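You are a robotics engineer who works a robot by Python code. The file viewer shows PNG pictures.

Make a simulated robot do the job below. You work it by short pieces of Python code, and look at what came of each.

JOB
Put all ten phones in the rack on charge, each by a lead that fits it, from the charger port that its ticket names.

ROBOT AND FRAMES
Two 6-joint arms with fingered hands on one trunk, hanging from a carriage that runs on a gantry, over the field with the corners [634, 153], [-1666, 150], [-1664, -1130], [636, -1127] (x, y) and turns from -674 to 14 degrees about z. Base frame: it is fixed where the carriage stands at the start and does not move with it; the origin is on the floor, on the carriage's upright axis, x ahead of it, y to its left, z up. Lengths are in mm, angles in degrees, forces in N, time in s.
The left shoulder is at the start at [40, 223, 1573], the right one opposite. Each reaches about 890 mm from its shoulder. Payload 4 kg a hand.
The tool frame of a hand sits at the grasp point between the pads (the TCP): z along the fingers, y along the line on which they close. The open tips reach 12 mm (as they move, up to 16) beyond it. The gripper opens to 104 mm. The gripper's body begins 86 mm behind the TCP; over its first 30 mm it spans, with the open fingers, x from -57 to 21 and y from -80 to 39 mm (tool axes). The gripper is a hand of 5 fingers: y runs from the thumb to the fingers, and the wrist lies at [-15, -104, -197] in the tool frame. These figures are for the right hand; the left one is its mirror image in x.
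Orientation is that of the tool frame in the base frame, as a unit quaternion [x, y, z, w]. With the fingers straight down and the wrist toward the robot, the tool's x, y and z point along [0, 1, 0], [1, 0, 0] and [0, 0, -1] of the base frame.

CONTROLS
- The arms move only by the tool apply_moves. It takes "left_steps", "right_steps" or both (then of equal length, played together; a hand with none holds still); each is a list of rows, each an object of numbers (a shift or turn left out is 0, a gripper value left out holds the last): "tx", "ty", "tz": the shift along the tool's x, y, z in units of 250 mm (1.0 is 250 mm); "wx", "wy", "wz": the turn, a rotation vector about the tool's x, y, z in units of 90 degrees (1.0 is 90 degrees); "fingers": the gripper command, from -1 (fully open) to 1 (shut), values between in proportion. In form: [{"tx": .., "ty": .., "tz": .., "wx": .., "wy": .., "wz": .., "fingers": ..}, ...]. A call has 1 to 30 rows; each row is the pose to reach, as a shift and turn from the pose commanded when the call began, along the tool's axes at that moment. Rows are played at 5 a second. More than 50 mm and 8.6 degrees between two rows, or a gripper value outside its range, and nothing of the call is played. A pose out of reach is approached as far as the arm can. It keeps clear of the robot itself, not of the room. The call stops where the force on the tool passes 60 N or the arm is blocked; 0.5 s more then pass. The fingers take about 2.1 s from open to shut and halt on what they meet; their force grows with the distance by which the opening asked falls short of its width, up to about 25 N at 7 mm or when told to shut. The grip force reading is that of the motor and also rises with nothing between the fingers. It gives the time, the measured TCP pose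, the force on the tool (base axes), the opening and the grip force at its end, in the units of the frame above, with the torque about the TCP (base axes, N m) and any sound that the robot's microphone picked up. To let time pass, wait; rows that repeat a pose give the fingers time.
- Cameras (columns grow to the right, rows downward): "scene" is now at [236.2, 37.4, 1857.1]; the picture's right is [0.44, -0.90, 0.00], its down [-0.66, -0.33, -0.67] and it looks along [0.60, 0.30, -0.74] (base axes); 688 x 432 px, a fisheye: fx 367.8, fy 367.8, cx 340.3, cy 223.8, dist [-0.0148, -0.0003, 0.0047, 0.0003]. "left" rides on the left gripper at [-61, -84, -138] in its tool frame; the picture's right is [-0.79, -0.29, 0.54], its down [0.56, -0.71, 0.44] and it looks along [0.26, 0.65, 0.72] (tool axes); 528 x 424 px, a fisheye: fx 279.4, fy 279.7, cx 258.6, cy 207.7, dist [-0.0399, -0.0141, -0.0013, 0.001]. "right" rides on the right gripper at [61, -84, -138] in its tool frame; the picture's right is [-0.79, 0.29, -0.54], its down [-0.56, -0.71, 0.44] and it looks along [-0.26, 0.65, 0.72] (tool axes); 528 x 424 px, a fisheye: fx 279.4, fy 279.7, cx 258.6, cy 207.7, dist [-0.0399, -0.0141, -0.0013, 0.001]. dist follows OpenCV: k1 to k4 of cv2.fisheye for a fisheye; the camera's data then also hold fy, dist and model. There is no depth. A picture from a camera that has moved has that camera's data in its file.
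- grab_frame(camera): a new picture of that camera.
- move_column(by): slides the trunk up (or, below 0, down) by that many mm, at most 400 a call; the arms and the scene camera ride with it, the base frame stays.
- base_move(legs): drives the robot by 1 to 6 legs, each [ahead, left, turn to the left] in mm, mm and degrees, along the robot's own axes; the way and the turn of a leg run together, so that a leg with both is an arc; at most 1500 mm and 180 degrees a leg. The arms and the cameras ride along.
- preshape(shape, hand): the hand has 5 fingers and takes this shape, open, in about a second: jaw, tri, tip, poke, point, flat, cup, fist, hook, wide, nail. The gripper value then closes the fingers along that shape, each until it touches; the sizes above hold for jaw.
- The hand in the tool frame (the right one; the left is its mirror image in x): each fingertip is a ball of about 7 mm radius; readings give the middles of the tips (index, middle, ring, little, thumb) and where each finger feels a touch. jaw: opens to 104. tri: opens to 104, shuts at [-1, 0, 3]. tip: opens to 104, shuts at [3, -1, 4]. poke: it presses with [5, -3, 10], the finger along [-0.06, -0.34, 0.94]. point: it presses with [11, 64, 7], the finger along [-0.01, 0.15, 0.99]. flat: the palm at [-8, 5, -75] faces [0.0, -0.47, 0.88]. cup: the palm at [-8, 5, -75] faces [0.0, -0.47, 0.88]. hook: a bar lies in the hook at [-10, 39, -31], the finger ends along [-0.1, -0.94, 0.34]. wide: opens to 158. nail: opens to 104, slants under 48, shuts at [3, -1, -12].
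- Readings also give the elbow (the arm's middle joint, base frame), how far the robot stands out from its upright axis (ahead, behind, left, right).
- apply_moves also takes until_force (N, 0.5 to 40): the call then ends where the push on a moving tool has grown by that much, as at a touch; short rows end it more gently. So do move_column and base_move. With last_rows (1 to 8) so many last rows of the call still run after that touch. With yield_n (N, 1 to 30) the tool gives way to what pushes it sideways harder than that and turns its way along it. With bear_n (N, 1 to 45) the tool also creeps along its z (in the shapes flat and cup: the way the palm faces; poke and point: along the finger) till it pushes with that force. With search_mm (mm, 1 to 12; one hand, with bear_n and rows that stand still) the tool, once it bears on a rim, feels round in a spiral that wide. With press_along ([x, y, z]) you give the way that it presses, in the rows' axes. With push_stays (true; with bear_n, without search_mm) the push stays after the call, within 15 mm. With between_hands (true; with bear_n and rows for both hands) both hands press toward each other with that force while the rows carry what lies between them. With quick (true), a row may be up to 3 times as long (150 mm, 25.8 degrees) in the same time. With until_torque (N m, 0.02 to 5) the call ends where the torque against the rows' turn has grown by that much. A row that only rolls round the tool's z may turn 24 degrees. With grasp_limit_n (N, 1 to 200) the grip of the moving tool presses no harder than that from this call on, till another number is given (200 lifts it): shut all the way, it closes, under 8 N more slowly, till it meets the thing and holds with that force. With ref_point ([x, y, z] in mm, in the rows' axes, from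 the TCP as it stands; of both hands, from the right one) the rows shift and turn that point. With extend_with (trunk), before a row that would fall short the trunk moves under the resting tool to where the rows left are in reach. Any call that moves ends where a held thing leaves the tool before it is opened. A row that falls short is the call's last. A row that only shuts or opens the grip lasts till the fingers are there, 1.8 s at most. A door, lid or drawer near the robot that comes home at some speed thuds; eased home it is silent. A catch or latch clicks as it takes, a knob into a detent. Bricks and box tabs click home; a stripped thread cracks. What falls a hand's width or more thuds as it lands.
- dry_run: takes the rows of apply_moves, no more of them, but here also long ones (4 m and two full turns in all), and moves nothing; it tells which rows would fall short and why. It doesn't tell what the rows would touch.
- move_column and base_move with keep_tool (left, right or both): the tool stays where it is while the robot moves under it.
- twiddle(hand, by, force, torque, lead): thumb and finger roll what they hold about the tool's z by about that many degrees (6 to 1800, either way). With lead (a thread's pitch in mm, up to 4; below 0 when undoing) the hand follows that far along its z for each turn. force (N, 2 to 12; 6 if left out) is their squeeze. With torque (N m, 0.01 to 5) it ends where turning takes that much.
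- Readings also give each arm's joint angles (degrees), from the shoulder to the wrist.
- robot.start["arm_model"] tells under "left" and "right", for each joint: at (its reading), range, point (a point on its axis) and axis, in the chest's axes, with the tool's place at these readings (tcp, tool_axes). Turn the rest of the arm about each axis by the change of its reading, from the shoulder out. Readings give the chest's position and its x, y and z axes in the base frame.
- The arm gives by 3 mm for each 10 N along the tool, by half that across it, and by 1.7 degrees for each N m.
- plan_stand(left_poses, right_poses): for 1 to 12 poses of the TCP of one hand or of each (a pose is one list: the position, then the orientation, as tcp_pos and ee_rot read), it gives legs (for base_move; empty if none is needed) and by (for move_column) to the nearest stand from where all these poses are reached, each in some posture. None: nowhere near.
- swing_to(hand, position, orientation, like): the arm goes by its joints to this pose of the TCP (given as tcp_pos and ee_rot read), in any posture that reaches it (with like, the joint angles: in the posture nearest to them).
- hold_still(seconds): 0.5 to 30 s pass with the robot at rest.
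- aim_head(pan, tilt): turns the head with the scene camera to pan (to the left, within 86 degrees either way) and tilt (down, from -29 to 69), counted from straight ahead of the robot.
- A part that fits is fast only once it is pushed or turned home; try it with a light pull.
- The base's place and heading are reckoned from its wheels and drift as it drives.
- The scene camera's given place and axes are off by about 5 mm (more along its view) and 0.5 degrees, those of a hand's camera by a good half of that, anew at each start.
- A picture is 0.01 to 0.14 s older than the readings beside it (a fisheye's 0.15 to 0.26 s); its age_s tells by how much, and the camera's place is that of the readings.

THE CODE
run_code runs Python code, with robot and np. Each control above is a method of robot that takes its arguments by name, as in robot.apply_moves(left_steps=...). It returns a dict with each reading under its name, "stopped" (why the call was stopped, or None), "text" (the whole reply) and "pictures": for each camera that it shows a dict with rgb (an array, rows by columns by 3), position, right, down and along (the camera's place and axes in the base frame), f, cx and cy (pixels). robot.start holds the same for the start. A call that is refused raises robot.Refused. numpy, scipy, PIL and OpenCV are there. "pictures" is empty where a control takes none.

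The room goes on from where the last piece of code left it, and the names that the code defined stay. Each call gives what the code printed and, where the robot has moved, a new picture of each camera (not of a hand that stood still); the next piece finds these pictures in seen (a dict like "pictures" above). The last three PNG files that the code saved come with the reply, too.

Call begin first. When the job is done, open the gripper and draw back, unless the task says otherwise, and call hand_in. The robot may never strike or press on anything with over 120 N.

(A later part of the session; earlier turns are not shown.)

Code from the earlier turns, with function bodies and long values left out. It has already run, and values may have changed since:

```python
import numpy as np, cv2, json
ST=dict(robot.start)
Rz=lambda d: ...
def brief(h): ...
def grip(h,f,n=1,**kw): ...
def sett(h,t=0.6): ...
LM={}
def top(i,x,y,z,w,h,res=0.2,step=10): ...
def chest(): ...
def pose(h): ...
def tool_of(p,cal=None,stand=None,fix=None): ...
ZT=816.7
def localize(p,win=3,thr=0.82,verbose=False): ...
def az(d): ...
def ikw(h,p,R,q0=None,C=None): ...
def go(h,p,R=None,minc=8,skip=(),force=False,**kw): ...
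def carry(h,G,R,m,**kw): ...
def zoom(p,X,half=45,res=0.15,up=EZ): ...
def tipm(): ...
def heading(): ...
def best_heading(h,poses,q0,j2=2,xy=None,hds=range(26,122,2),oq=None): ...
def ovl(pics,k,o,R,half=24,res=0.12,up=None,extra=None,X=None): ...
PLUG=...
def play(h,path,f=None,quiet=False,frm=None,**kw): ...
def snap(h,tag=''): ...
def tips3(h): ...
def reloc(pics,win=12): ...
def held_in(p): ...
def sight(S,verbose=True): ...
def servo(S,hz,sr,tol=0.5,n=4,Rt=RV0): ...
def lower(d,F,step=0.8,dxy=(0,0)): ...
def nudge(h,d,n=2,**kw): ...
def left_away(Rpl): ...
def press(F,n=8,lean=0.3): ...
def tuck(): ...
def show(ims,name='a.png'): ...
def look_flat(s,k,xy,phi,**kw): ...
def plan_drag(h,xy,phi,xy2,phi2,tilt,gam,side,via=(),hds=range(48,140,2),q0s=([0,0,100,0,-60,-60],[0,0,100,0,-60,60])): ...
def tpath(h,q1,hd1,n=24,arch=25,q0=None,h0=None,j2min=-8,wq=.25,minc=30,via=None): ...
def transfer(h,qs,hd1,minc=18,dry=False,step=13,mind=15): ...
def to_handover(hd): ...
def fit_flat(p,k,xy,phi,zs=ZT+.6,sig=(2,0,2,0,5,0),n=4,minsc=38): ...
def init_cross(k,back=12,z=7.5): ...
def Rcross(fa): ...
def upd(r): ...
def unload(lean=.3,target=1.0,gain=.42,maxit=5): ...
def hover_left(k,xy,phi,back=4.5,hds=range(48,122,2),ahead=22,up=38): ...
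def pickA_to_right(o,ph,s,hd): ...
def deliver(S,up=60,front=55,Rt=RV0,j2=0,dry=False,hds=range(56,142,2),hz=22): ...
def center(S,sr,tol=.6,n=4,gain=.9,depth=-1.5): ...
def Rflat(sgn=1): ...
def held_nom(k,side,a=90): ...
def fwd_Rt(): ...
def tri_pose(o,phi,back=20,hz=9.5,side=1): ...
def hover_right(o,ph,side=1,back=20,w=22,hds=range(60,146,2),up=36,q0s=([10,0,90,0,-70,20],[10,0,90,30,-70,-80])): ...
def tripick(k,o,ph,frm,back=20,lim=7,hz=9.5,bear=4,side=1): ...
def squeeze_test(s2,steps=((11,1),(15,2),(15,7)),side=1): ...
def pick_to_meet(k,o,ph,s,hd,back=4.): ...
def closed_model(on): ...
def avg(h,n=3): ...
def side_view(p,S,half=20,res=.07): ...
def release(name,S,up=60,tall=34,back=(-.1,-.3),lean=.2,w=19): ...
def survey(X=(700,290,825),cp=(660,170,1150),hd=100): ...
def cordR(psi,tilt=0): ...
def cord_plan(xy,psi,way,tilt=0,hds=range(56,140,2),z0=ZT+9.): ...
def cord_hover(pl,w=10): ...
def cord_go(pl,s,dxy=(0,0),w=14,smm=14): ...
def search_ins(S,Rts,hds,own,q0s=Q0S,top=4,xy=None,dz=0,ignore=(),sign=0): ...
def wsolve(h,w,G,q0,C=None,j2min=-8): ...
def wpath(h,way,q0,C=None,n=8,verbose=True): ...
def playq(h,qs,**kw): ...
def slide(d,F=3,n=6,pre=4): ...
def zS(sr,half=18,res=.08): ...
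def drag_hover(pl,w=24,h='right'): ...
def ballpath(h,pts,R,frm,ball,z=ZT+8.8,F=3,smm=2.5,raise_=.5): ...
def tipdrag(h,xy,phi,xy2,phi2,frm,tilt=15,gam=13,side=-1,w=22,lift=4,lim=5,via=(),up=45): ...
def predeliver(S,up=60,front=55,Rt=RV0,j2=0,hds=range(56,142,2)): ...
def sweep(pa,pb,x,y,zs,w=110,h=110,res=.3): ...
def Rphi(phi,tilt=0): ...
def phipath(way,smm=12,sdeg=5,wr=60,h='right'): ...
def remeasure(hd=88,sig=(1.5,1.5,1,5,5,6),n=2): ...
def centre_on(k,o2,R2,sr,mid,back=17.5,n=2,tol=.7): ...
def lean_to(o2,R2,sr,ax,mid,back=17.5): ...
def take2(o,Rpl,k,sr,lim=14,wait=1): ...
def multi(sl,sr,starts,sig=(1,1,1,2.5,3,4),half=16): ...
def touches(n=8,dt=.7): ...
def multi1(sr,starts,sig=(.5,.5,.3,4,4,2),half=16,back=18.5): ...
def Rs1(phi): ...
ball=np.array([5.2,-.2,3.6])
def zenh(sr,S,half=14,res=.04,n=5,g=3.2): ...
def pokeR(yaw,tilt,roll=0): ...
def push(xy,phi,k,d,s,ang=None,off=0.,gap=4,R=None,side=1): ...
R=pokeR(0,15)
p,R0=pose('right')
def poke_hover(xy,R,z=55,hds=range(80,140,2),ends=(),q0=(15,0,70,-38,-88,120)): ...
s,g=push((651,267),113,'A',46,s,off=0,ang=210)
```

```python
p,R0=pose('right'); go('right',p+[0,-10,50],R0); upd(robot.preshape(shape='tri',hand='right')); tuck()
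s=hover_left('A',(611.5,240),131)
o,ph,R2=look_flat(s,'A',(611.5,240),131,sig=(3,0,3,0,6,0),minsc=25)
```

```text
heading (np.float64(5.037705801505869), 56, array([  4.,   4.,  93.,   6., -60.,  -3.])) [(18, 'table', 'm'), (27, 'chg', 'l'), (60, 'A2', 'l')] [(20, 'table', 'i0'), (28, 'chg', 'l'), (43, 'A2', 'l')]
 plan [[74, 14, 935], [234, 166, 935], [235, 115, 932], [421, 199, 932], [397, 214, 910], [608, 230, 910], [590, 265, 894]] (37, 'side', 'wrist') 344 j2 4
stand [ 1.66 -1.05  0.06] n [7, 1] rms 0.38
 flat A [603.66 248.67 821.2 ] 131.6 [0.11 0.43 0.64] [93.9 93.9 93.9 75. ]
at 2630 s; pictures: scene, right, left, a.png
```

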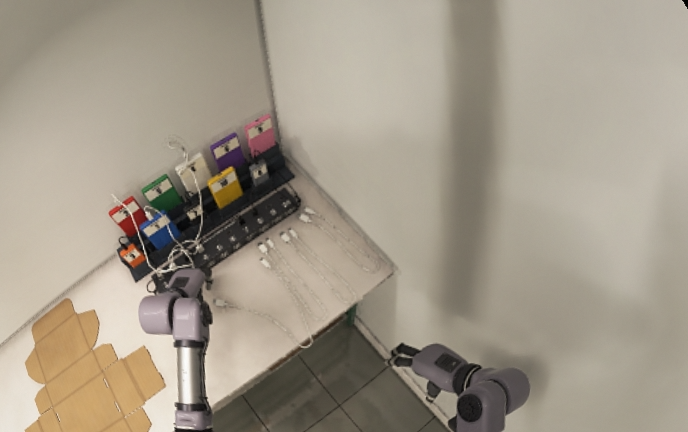

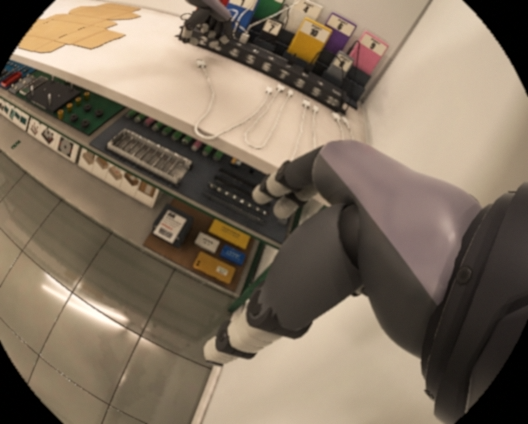

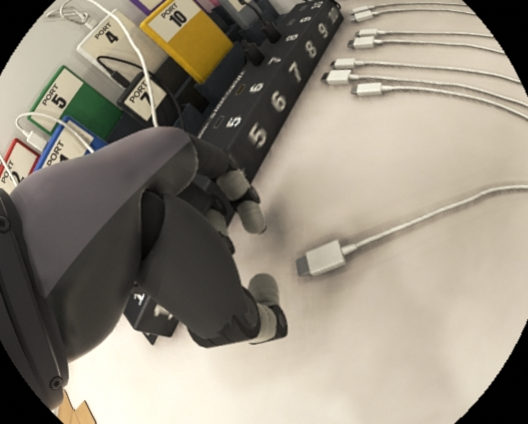

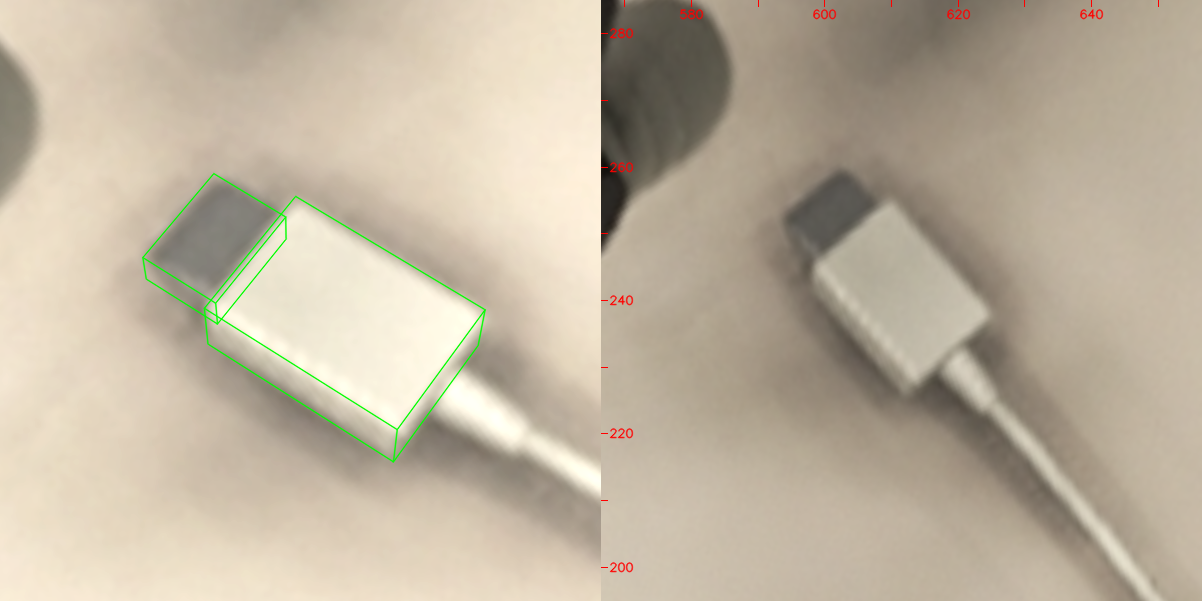

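```python
R2=pickA_to_right(o,ph,s,84); touches(4,.5)
```

```text
down [-0.26  1.2   0.47] True None
 shut 11.9 4.9 ([[-6.8, 10.4, -11.7], [0.1, -16.6, -12.7]], [[-6.1, 7.4, -9.5], [-1.9, -9.3, -12.0]]) []
 lift 11.1 5.3 ([[-6.8, 10.4, -11.7], [0.5, -14.6, -13.1]], [[-5.6, 6.2, -12.7], [-1.4, -9.4, -13.4]])
 plan [[657, 238, 922], [565, 249, 922], [664, 221, 977], [575, 233, 977], [670, 203, 1008], [583, 216, 1008], [630, 203, 1018]] (33, 'side', 'wrist') 157 j2 -7
left: p=[ 629.09  202.34 1018.3 ] F=[0.3, 0.3, -1.3] w=11.5 gf=5.6 q=[   4.4   -6.9   78.8  127.5  -60.  -149.4] stop=None ([[-6.5, 10.2, -11.9], [-1.9, -15.0, -12.7]], [[-5.6, 6.2, -13.2], [-3.0, -10.5, -13.3]])
stand [ 0.05 -0.39  0.1 ] n [5, 8] rms 0.4
 inleft [ 0.71 -0.17 -4.01 -0.6  -1.64 -1.13] [62.4 45.  44.9 44.9]
 square [   4.   -8.   79.  129.  -58. -148.   -7.   -7.   93.  125.  -26.  -29.] [1.41 5.2  4.67]
 approach [ -8.  -7.  93. 126. -26. -30.] 0.1 (74, 'table', 'wrist') 46 2
 fix [-0.4  -0.61  0.97  0.11 -0.08 -0.04] [-0.09 -0.28 -0.15 -0.04 -0.04  0.06]
 off [ 0.43 -1.31  0.94] None ([[-6.5, 10.2, -11.9], [-0.4, -16.1, -12.5]], [[-4.8, 5.7, -11.7], [-0.9, -10.1, -13.5]])
 fit2 [ 0.05 -0.11  0.48  0.52 -3.65 -0.8 ] [100.4 100.3  98.3  98.2]
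[-0.46 -0.18  0.46]
 closed 1.5 7.9 ([[5.4, 9.0, 4.7], [-10.6, 7.8, 5.0], [0.4, -9.4, 3.5]], [[6.9, 4.5, 4.7], [-9.2, 2.2, 5.0], [0.0, -5.1, 2.6]])
 held 0.6 20.4 ([[5.4, 9.0, 4.7], [-10.0, 6.6, 3.9], [0.2, -9.1, 2.7]], [[5.7, 4.0, 4.2], [-9.0, 2.2, 3.8], [-1.7, -5.3, 2.4]])
 fit2 [0.25 0.49 0.51 0.07 0.13 4.58] [85.3 84.4 82.4 74. ]
 HELD [ 3.1  -1.08 21.17] [0.26 0.   0.97] [-0.96 -0.08  0.26] tip [ 5.41 -1.07 29.87]
 contacts [[6.0, 4.3, 4.0], [-9.4, 2.1, 3.9], [-0.8, -5.2, 3.1]] tips [[5.4, 9.0, 4.7], [-10.0, 6.6, 3.9], [0.2, -9.1, 2.7]] gf 19.9
at 2679 s; pictures: scene, right, left, b.png, a.png
```

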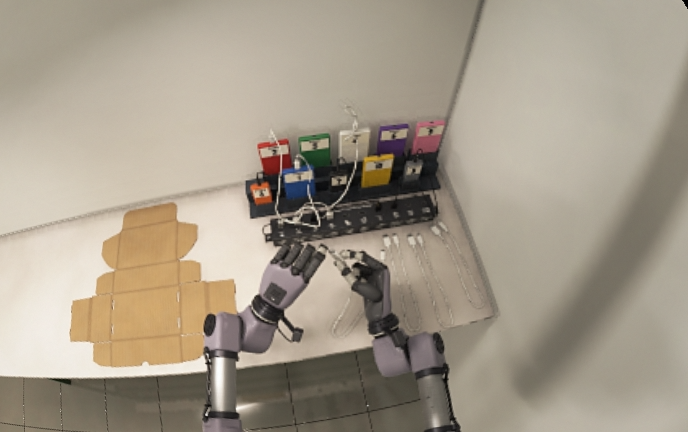

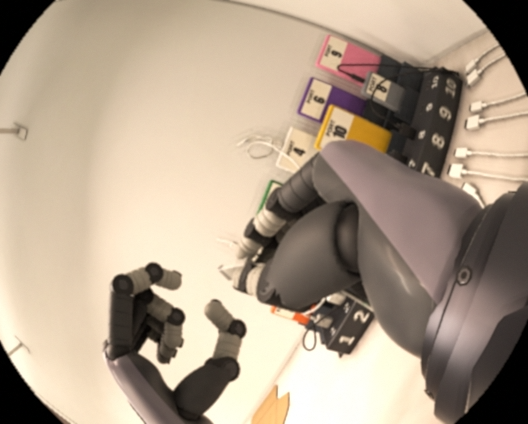

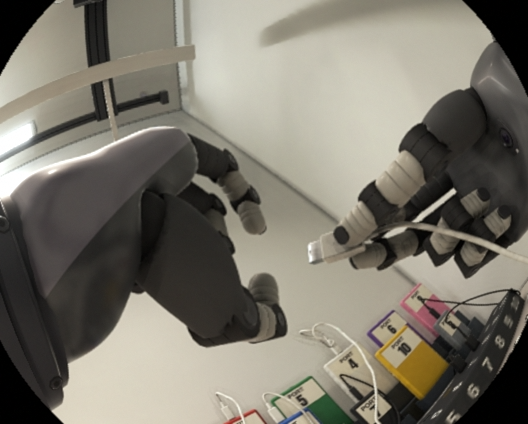

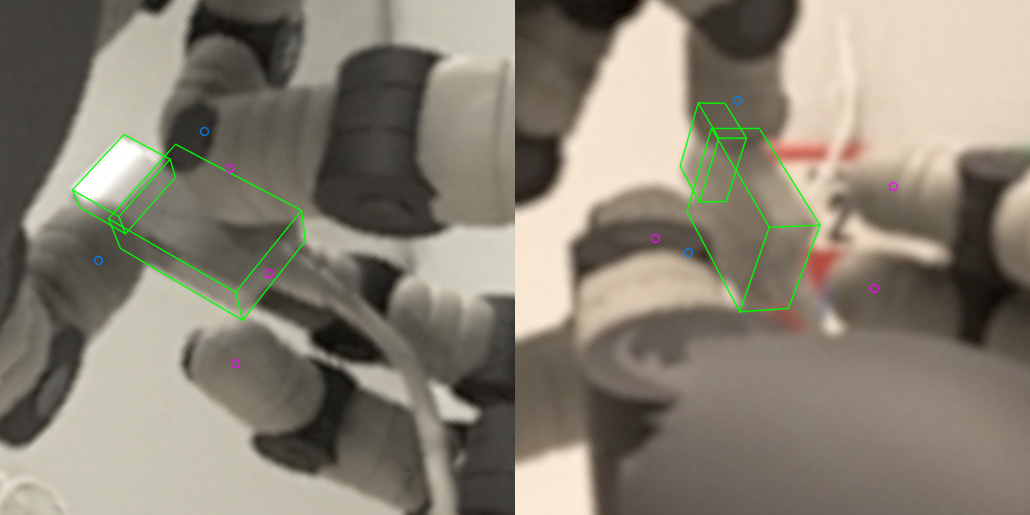

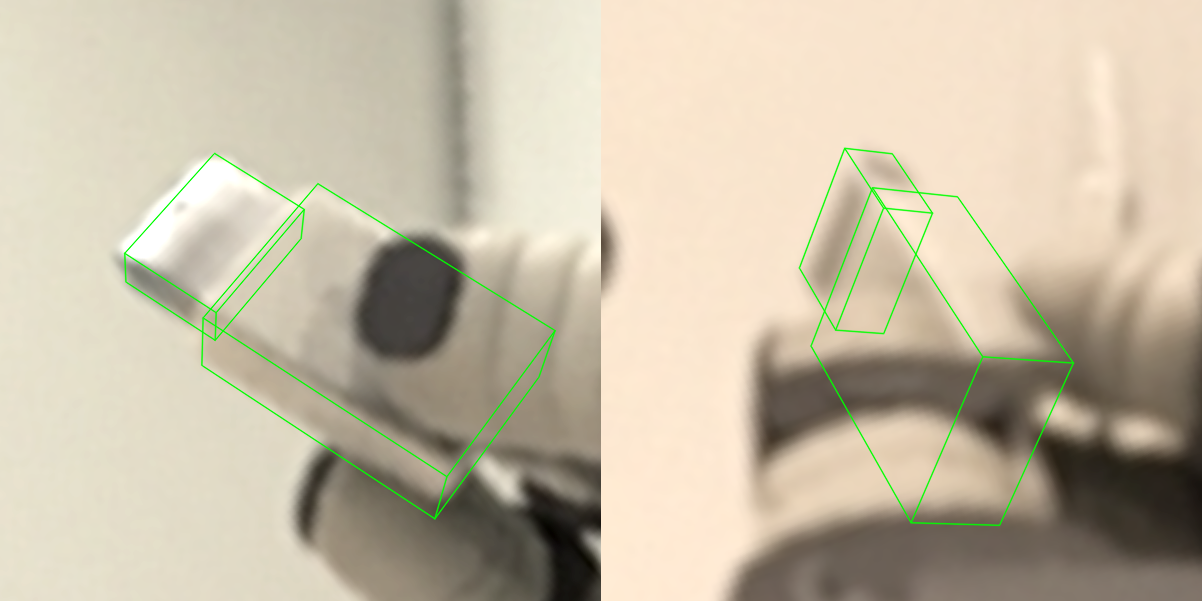

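```python
left_away(R2); S=LM['p5'][0].copy(); print(S); sr,Rn=predeliver(S)
```

```text
[686.27 372.51 858.52]
 heading (np.float64(4.714076349336112), 110, array([ 18.,   1.,  95., -21., -79.,   8.])) [(19, 'ph7', 'i2'), (30, 'B7', 'i2'), (35, 'A4', 'm'), (39, 'ph1', 'i2')]
 plan [[686, 203, 1006], [605, 218, 1006], [703, 246, 994], [616, 263, 994], [722, 287, 984], [629, 306, 984], [684, 318, 980]] (45, 'table', 'wrist') 192 j2 -6
stand [-1.39  0.11  0.13] n [12] rms 0.38
right: p=[683.29 319.09 982.15] F=[-0.8, -0.1, 0.2] w=0.5 gf=19.8 q=[ 18.1   0.7  95.2 -20.4 -79.6   8. ] stop=None ([[5.4, 9.0, 4.7], [-10.0, 6.6, 3.9], [0.2, -9.1, 2.7]], [[5.4, 3.5, 3.8], [-9.1, 1.3, 4.2], [-0.6, -5.4, 3.2]])
at 2695 s; pictures: scene, right, left
```

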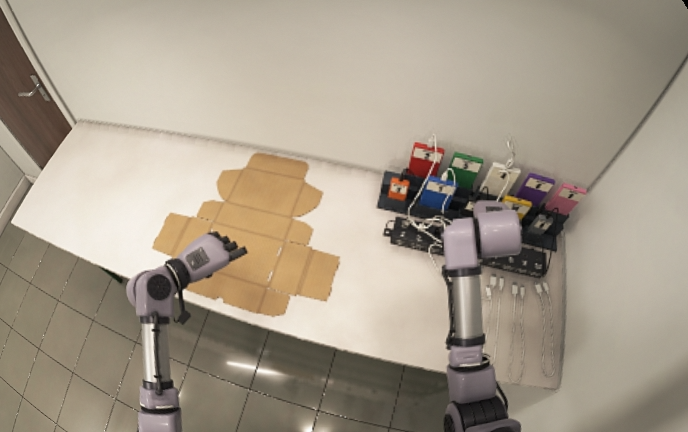

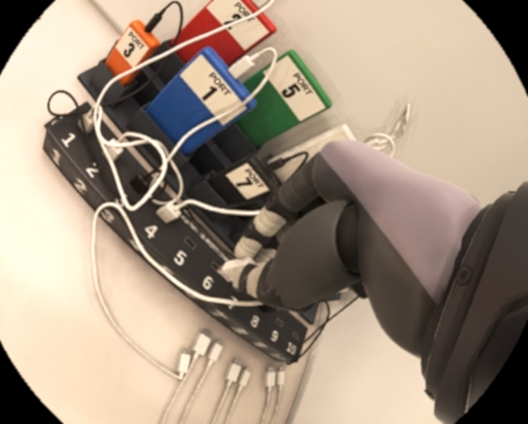

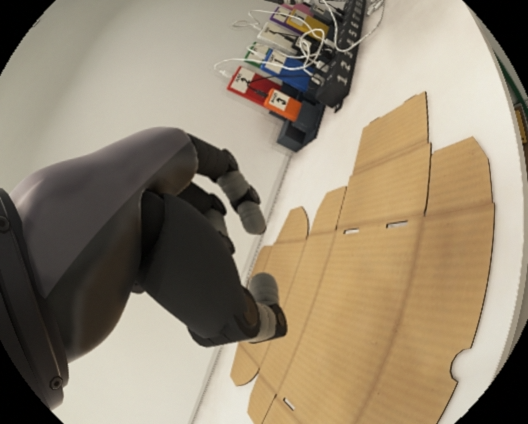

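```python
carry('right',S+[0,-8,44],Rn,tipm(),minc=3); carry('right',S+[0,0,22],Rn,tipm(),minc=0); sr,e=sight(S); print(brief('right'),tips3('right'))
sr=servo(S,3,sr,tol=.5,n=3); lower(11,3); sr,e=sight(S); o_,R_=held_in(sr); show([ovl([sr],'A',o_,R_,20,.07,X=S),zenh(sr,S,20,.07,g=1.6)])
```

```text
tip-socket [-0.49 -1.57 22.54] tilt [ 0.16  0.13 -0.2 ]
right: p=[684.09 371.94 911.63] F=[0.6, 0.1, -0.8] w=0.5 gf=20.2 q=[ 23.8   2.9  72.8 -20.4 -63.7  13.9] stop=None ([[5.4, 9.0, 4.7], [-10.0, 6.6, 3.9], [0.2, -9.1, 2.7]], [[5.5, 4.0, 4.8], [-9.7, 1.3, 4.2], [-1.4, -4.3, 3.3]])
 tip-socket [-1.06  0.31  2.49] tilt [ 0.09  0.15 -0.18]
 tip-socket [0.   0.15 3.5 ] tilt [-0.41  0.06  0.32]
 lower [-1.3   1.38 -3.01] F [0.8, 0.6, -0.2] ['stopped in row 7 (right hand): the force on the tool changed by as much as was asked; the '] {}
 tip-socket [-0.15  0.54  0.07] tilt [-0.43  0.06  0.32]
at 2701 s; pictures: scene, right, a.png
```

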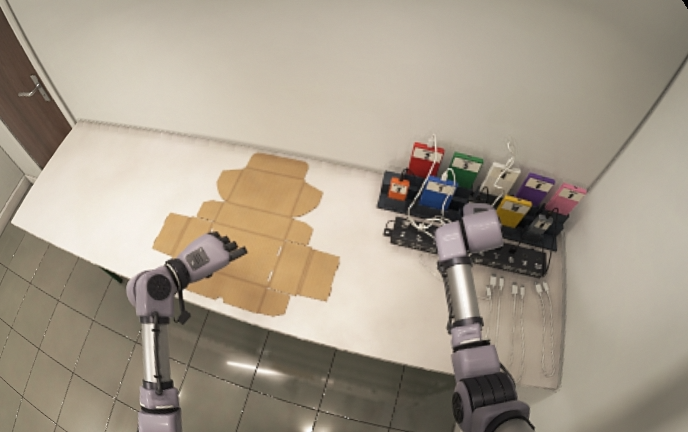

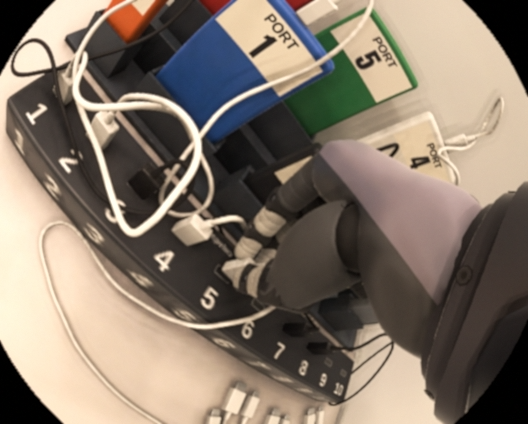

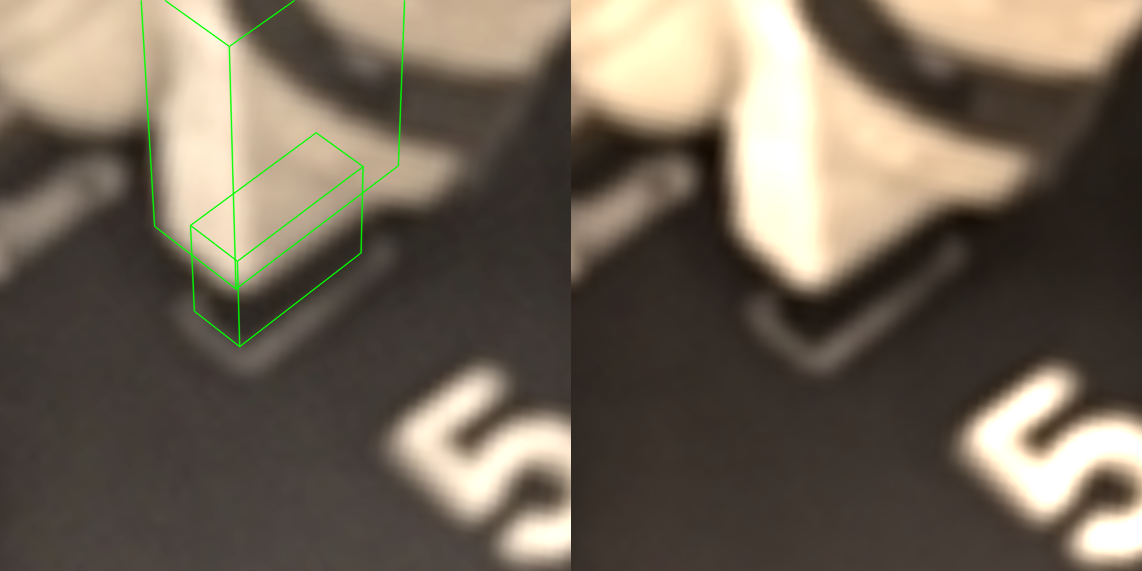

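```python
nudge('right',[0,-.7,0],n=1); sr,e=sight(S); lower(5,3); sr,e=sight(S); print(brief('right'),tips3('right'))
```

```text
tip-socket [0.51 0.01 0.27] tilt [-0.37  0.09  0.33]
 lower [-0.2 -0.1  0. ] F [0.1, -1.0, 0.7] ['stopped in row 4 (right hand): the force on the tool changed by as much as was asked; the '] {}
 tip-socket [ 0.01  0.57 -0.06] tilt [-0.44  0.06  0.32]
right: p=[684.32 375.12 889.91] F=[-0.7, -1.0, 1.1] w=0.5 gf=20.1 q=[ 24.2   3.   68.  -20.6 -59.8  14.8] stop=None ([[6.0, 7.5, 3.9], [-10.0, 6.6, 3.9], [0.2, -9.1, 2.7]], [[6.2, 3.6, 4.5], [-8.7, 1.3, 3.8], [-0.5, -4.7, 3.1]])
at 2704 s; pictures: scene
```

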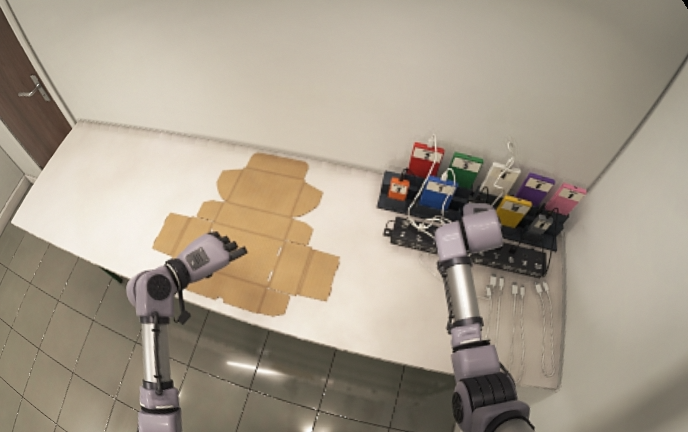

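```python
nudge('right',[-.3,-1.3,0],n=1); sr,e=sight(S); print(brief('right')); lower(5,3); sr,e=sight(S); print(brief('right'),tips3('right')); o_,R_=held_in(sr); show([ovl([sr],'A',o_,R_,14,.05,X=S),zenh(sr,S,14,.05,g=3)])
```

```text
tip-socket [ 0.23 -0.3   0.1 ] tilt [-0.35  0.09  0.33]
right: p=[683.43 374.12 889.42] F=[0.2, 0.4, -0.4] w=0.5 gf=19.9 q=[ 23.9   3.   68.4 -20.6 -59.9  14.8] stop=None
 lower [ 0.2 -0.7  0.2] F [-0.2, 0.5, 0.2] ['stopped in row 4 (right hand): the force on the tool changed by as much as was asked; the '] {}
 tip-socket [ 0.12 -0.77  0.03] tilt [-0.31  0.08  0.34]
right: p=[683.63 373.42 889.62] F=[-0.2, 1.4, 0.2] w=0.5 gf=20.1 q=[ 23.8   3.   68.6 -20.7 -59.9  14.8] stop=None ([[6.4, 9.4, 3.5], [-10.0, 6.6, 3.9], [0.2, -9.1, 2.7]], [[5.8, 5.1, 4.3], [-9.4, 2.5, 3.6], [-0.5, -5.1, 3.0]])
at 2707 s; pictures: scene, a.png
```

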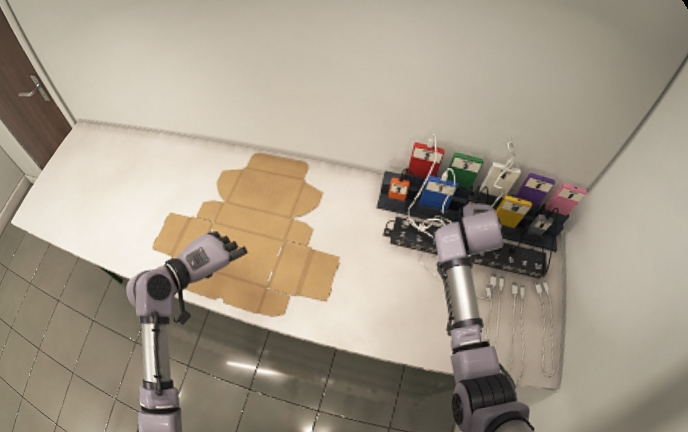

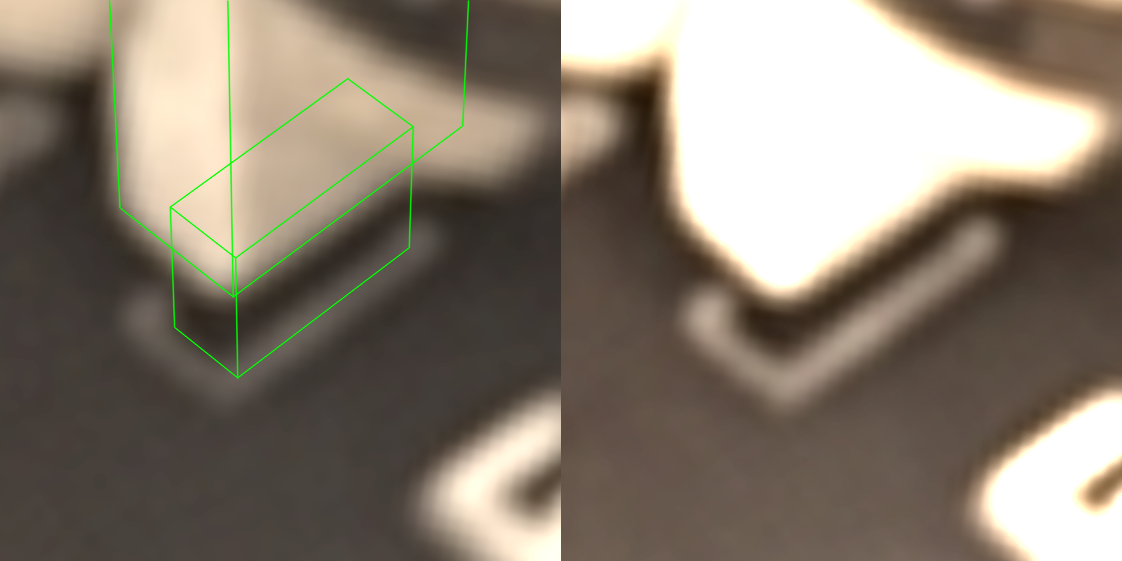

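```python
nudge('right',[-.1,.7,0],n=1); grip('right',1,2,grasp_limit_n=22); press(16.5); sr,e=sight(S); print(tips3('right'))
```

```text
!! heard snap at 2709.8
 press 16.5 [ 2.21  0.76 -7.71] F [-1.5, 1.6, 11.5] ['heard: snap']
 tip-socket [ 0.37 -0.21 -8.13] tilt [0.23 0.04 0.44]
([[6.3, 8.2, 3.6], [-10.1, 5.5, 4.7], [-1.4, -9.4, 2.8]], [[5.7, 4.0, 4.5], [-9.0, 2.1, 5.7], [-1.0, -5.1, 2.3]])
at 2710 s; pictures: scene, right
```

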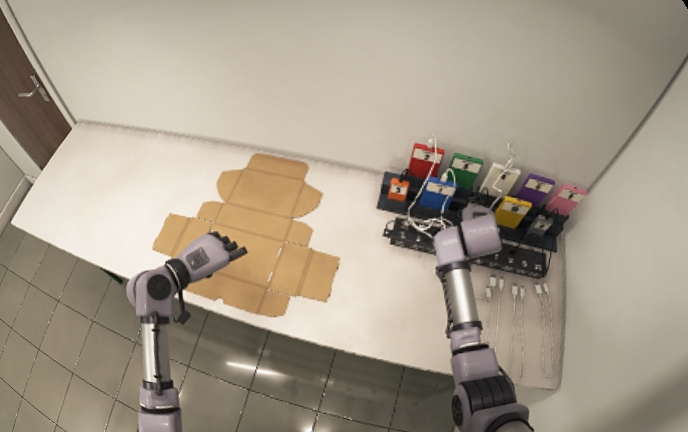

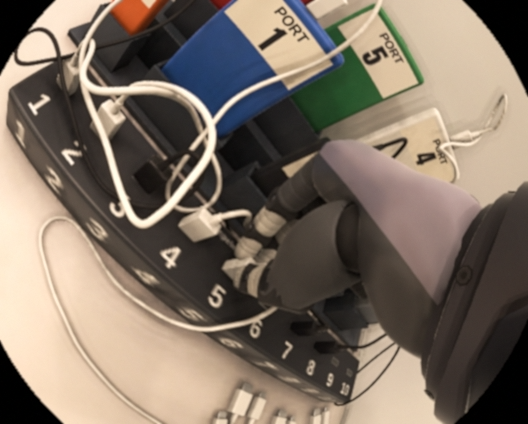

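```python
press(19.5,n=4); sr,e=sight(S); s=release('A5',S,up=70); p,R0=pose('right'); go('right',p+[10,-60,40],R0); sett('right',.6); s0=snap('right'); reloc([s0])
s=survey(X=(730,270,825),cp=(690,150,1130),hd=106)
show([zoom(s0,S+[0,0,10],45,.15)[0],top(s,700,250,ZT+4,360,300,.45,40)])
```

```text
press 19.5 [-2.   -0.02 -2.3 ] F [-1.5, -0.1, 19.2] []
 tip-socket [-0.11  0.47 -9.08] tilt [ 0.45 -0.04  0.45]
 unloaded [-0.8  5.2  3.2] 2
 open [0.1, -0.2, 0.0] ([[7.7, 15.9, 3.8], [-8.8, 16.4, 3.9], [0.1, -17.7, 3.5]], None)
right: p=[681.26 358.36 948.79] F=[-0.1, 0.8, 0.2] w=20.7 gf=0.1 q=[ 22.4   2.2  82.2 -19.9 -71.4  10.7] stop=None None
stand [-1.2   0.47  0.08] n [9] rms 0.4
look right q [  5.  13. 117.   5. -85.  11.] tcp [743. 242. 994.] cam [ 690.  150. 1130.] pix [175. 275.] [(126, 'side', 'el')]
 plan [[697, 278, 1007], [737, 267, 1007], [743, 242, 994]] (100, 'A5', 'i0') 393 j2 1
stand [-0.84 -0.91  0.15] n [9] rms 0.6
at 2730 s; pictures: scene, right, left, a.png
```

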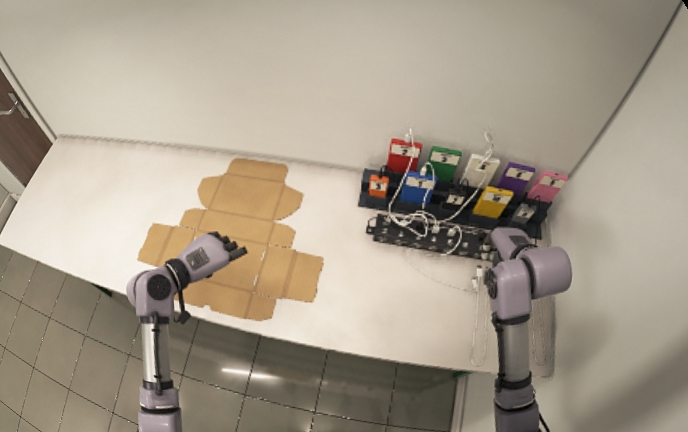

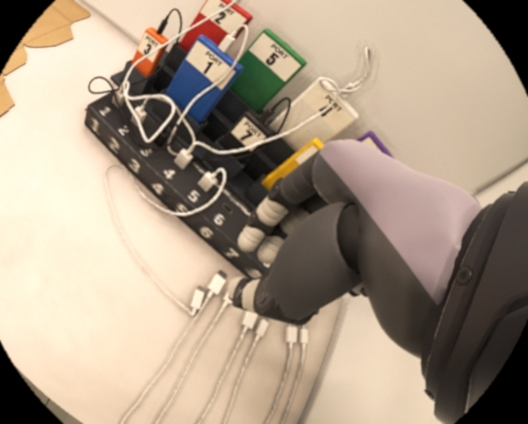

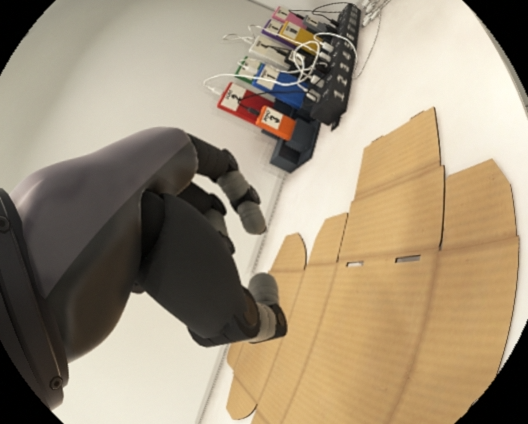

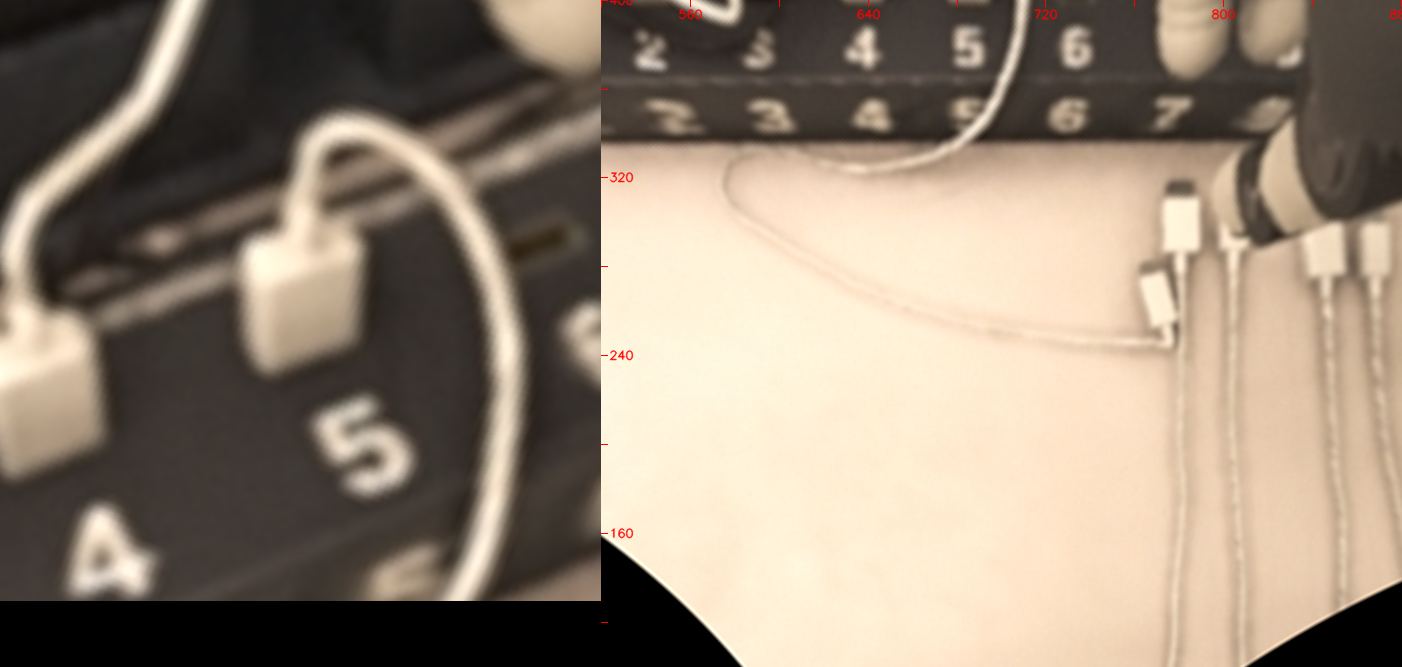

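```python
R=pokeR(0,15); s=poke_hover((792,272),R,z=62,ends=[(750,266)]); show([top(s,765,275,ZT+5,100,90,.12,10)])
```

```text
heading (np.float64(10.08736062142986), 108, array([ 14.,  -2.,  67., -42., -83., 120.]))
 plan [[792, 266, 881]] (53, 'table', 't0') 391 j2 1
stand [-0.64 -0.59 -0.06] n [10] rms 0.51
[5.4, 0.2, 2.6]
at 2737 s; pictures: scene, right, a.png
```

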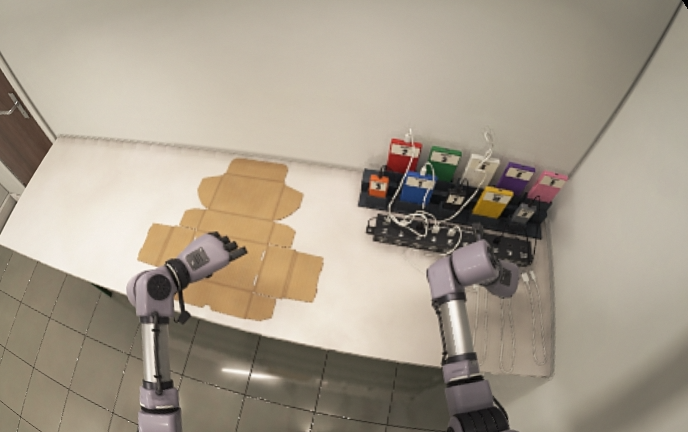

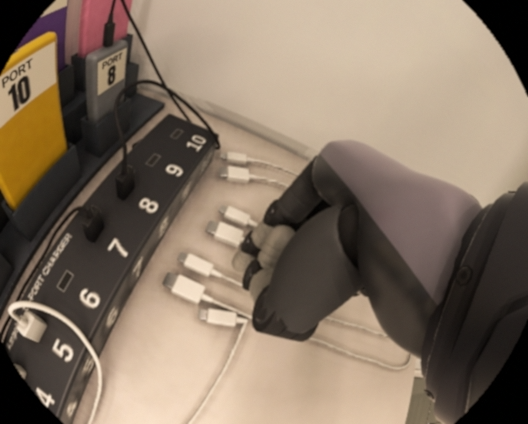

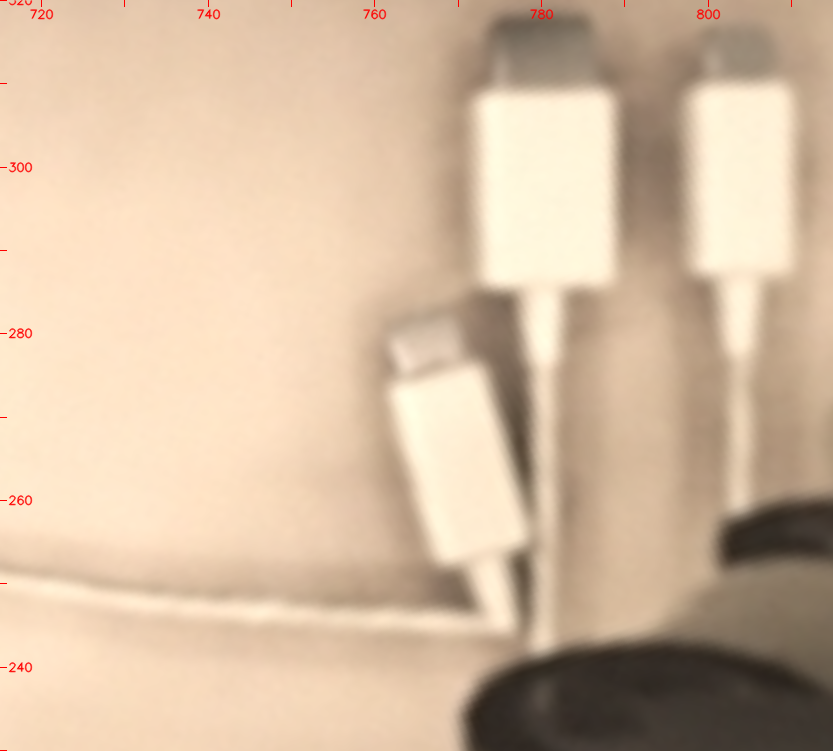

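```python
s=ballpath('right',[(791.5,266),(789,266),(778,266),(740,252)],R,tool_of(s),ball,z=ZT+7.8,raise_=3.4,smm=3.5)
p,R0=pose('right'); play('right',[(p+[z*.6,-z*.25,z],R0) for z in(5,16,32,60)]); sett('right',.5); s=snap('right'); localize(s,3); show([top(s,745,255,ZT+5,150,110,.17,10)])
```

```text
down [-0.51  0.01  0.19] [[1.2, 2.7, 11.2], None, None, None, None]
 ball [791.29 266.24 824.3 ]
right: p=[740.79 246.43 830.26] F=[0.3, 0.8, -0.4] w=0.2 gf=0.0 q=[ 13.5  -5.2  67.8 -45.1 -82.7 119.1] stop=None None
at 2748 s; pictures: scene, right, a.png
```

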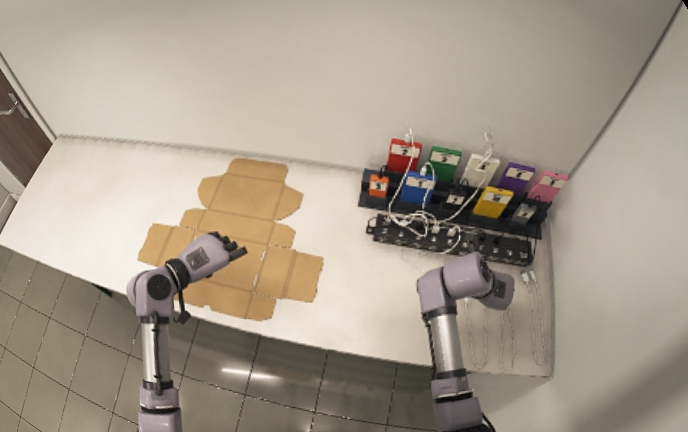

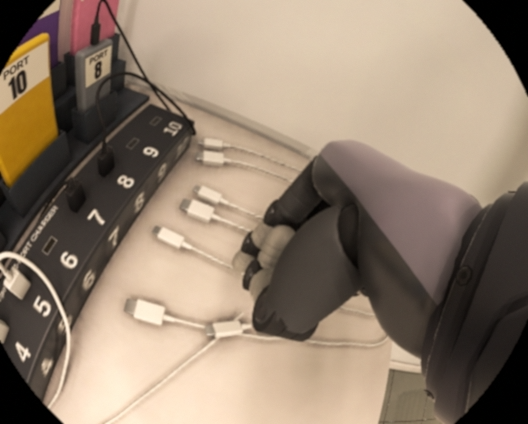

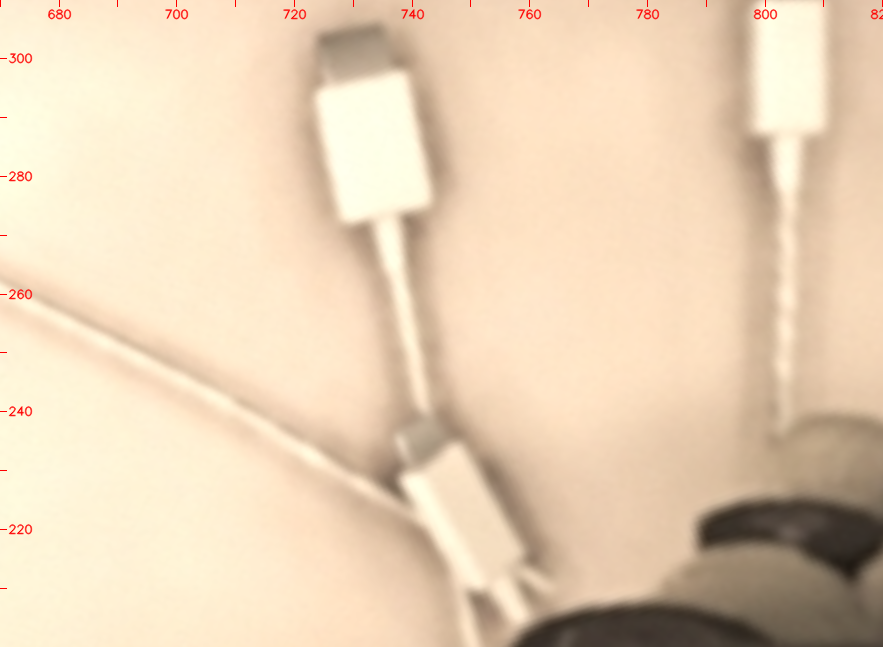

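```python
p,R0=pose('right'); go('right',p+[15,-25,10],R0); sett('right',.5); s=avg('right',3); localize(s,3); 
show([top(s,745,220,ZT+6,100,100,.14,10),zoom(s,np.array([749,220,ZT+5]),40,.11)[0]])
```

```text
at 2752 s; pictures: scene, right, a.png
```

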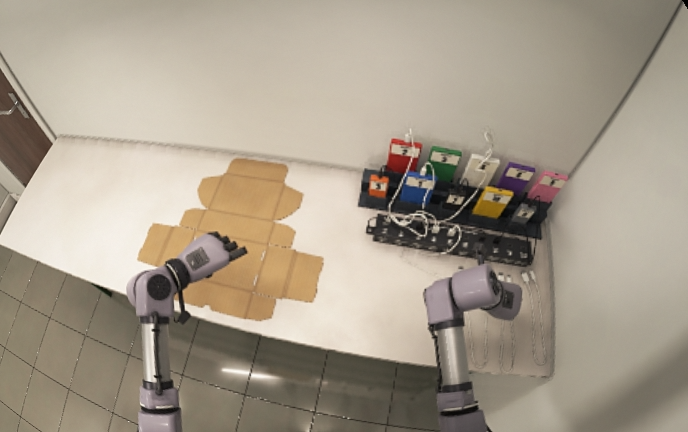

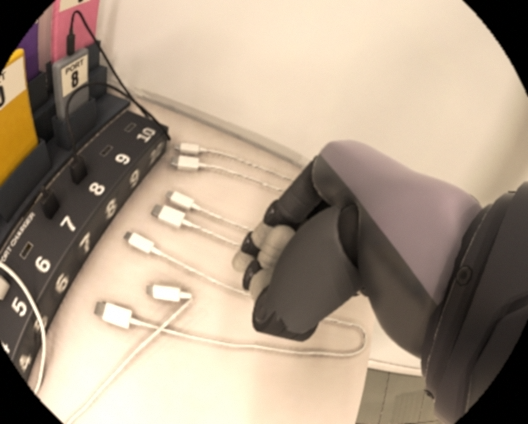

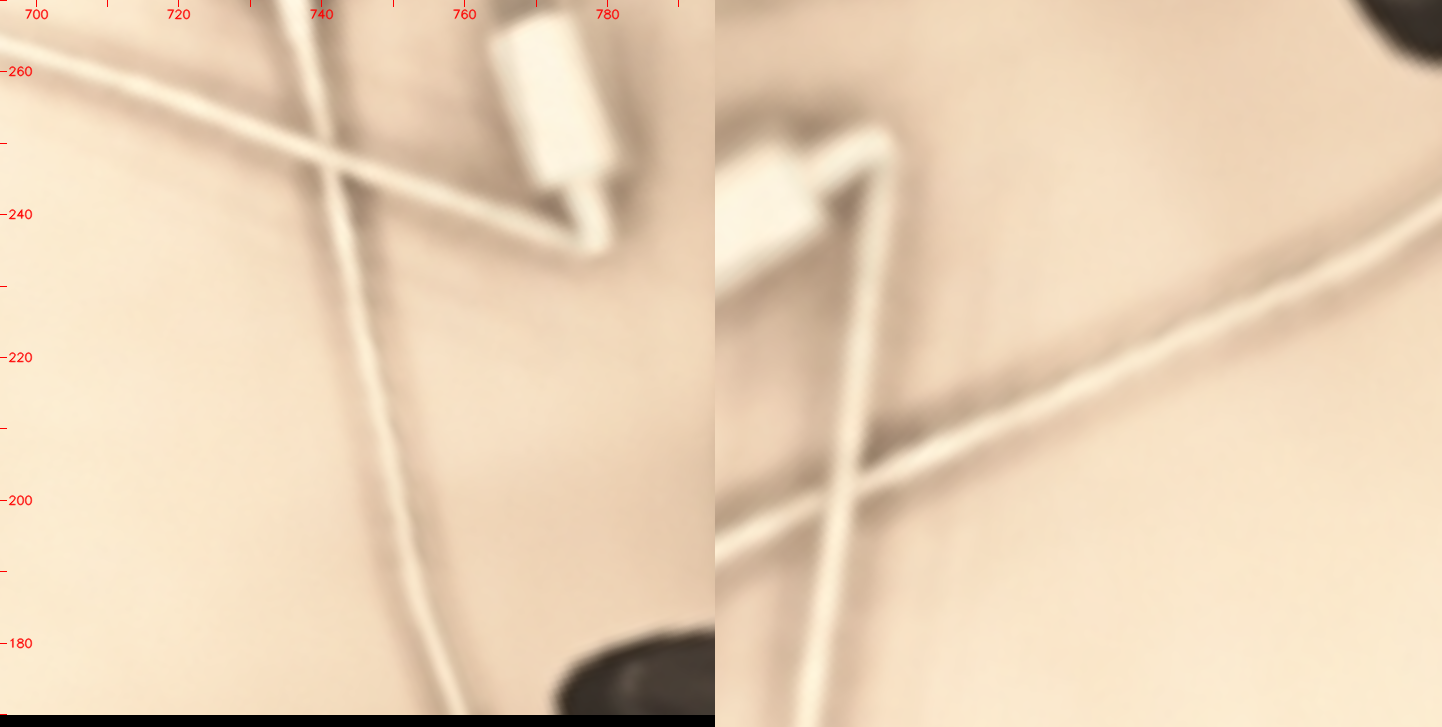

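```python
via=[(765,245,25),(690,225,30),(610,215,20)]
for side,tilt in((1,-10),(1,0),(1,10),(-1,10)):
    print(side,tilt); pl=plan_drag('right',(772,256),106,(600,215),120,tilt,15,side,via=via,q0s=([0,0,100,0,-60,-60],[0,0,100,-30,-80,120]))
    if pl: print(pl[3].round(2).T)
```

```text
1 -10
 drag plan (np.float64(145.0572528269612), 122, array([  4.,  -8.,  91., -43., -96., 107.])) [  -2.   19.   94.  -15. -102.  121.] {'E': np.float64(0.3), 'j2': -7, 'mg': 16, 'cl': (36, 'table', 'r'), 'q': array([  3.,  -7.,  83., -42., -90., 112.])}
[[-0.01  0.99  0.17]
 [ 1.    0.02 -0.04]
 [-0.05  0.17 -0.98]]
1 0
 no heading
1 10
 no heading
-1 10
 drag plan (np.float64(81.93615233884262), 98, array([ 23.,  -4.,  79.,  37., -96., -93.])) [ 24.  18.  73.  56. -87. -90.] {'E': np.float64(0.2), 'j2': -3, 'mg': 20, 'cl': (33, 'chg', 'l'), 'q': array([ 23.,  -3.,  70.,  37., -89., -98.])}
[[ 0.01 -0.99 -0.17]
 [-1.   -0.02  0.04]
 [-0.05  0.17 -0.98]]
at 2752 s; pictures: none, as the robot has not moved
```

```python
p,R0=pose('right'); go('right',p+[0,0,50],R0); s=drag_hover(pl,w=19); show([top(s,770,255,ZT+6,100,100,.14,10)])
try: o,ph,R2=fit_flat(s,'C',(772,256),106,sig=(3,0,3,0,6,0),minsc=10); print(o[:2]-az(ph)[:2]*11.25)
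except Exception as e: print(e)
```

```text
plan [[742, 250, 932], [818, 217, 932], [771, 259, 875]] (45, 'side', 'wrist') 380 j2 -1
RELOC FAILED
stand [-1.43 -1.07  0.  ] n [2, 4] rms 0.25
 flat C [766.32 269.67 820.65] 98.9 [ 3.05  3.54 -7.12] [22.2 21.8 21.7 21.7]
[768.06 258.56]
at 2771 s; pictures: scene, right, left, a.png
```

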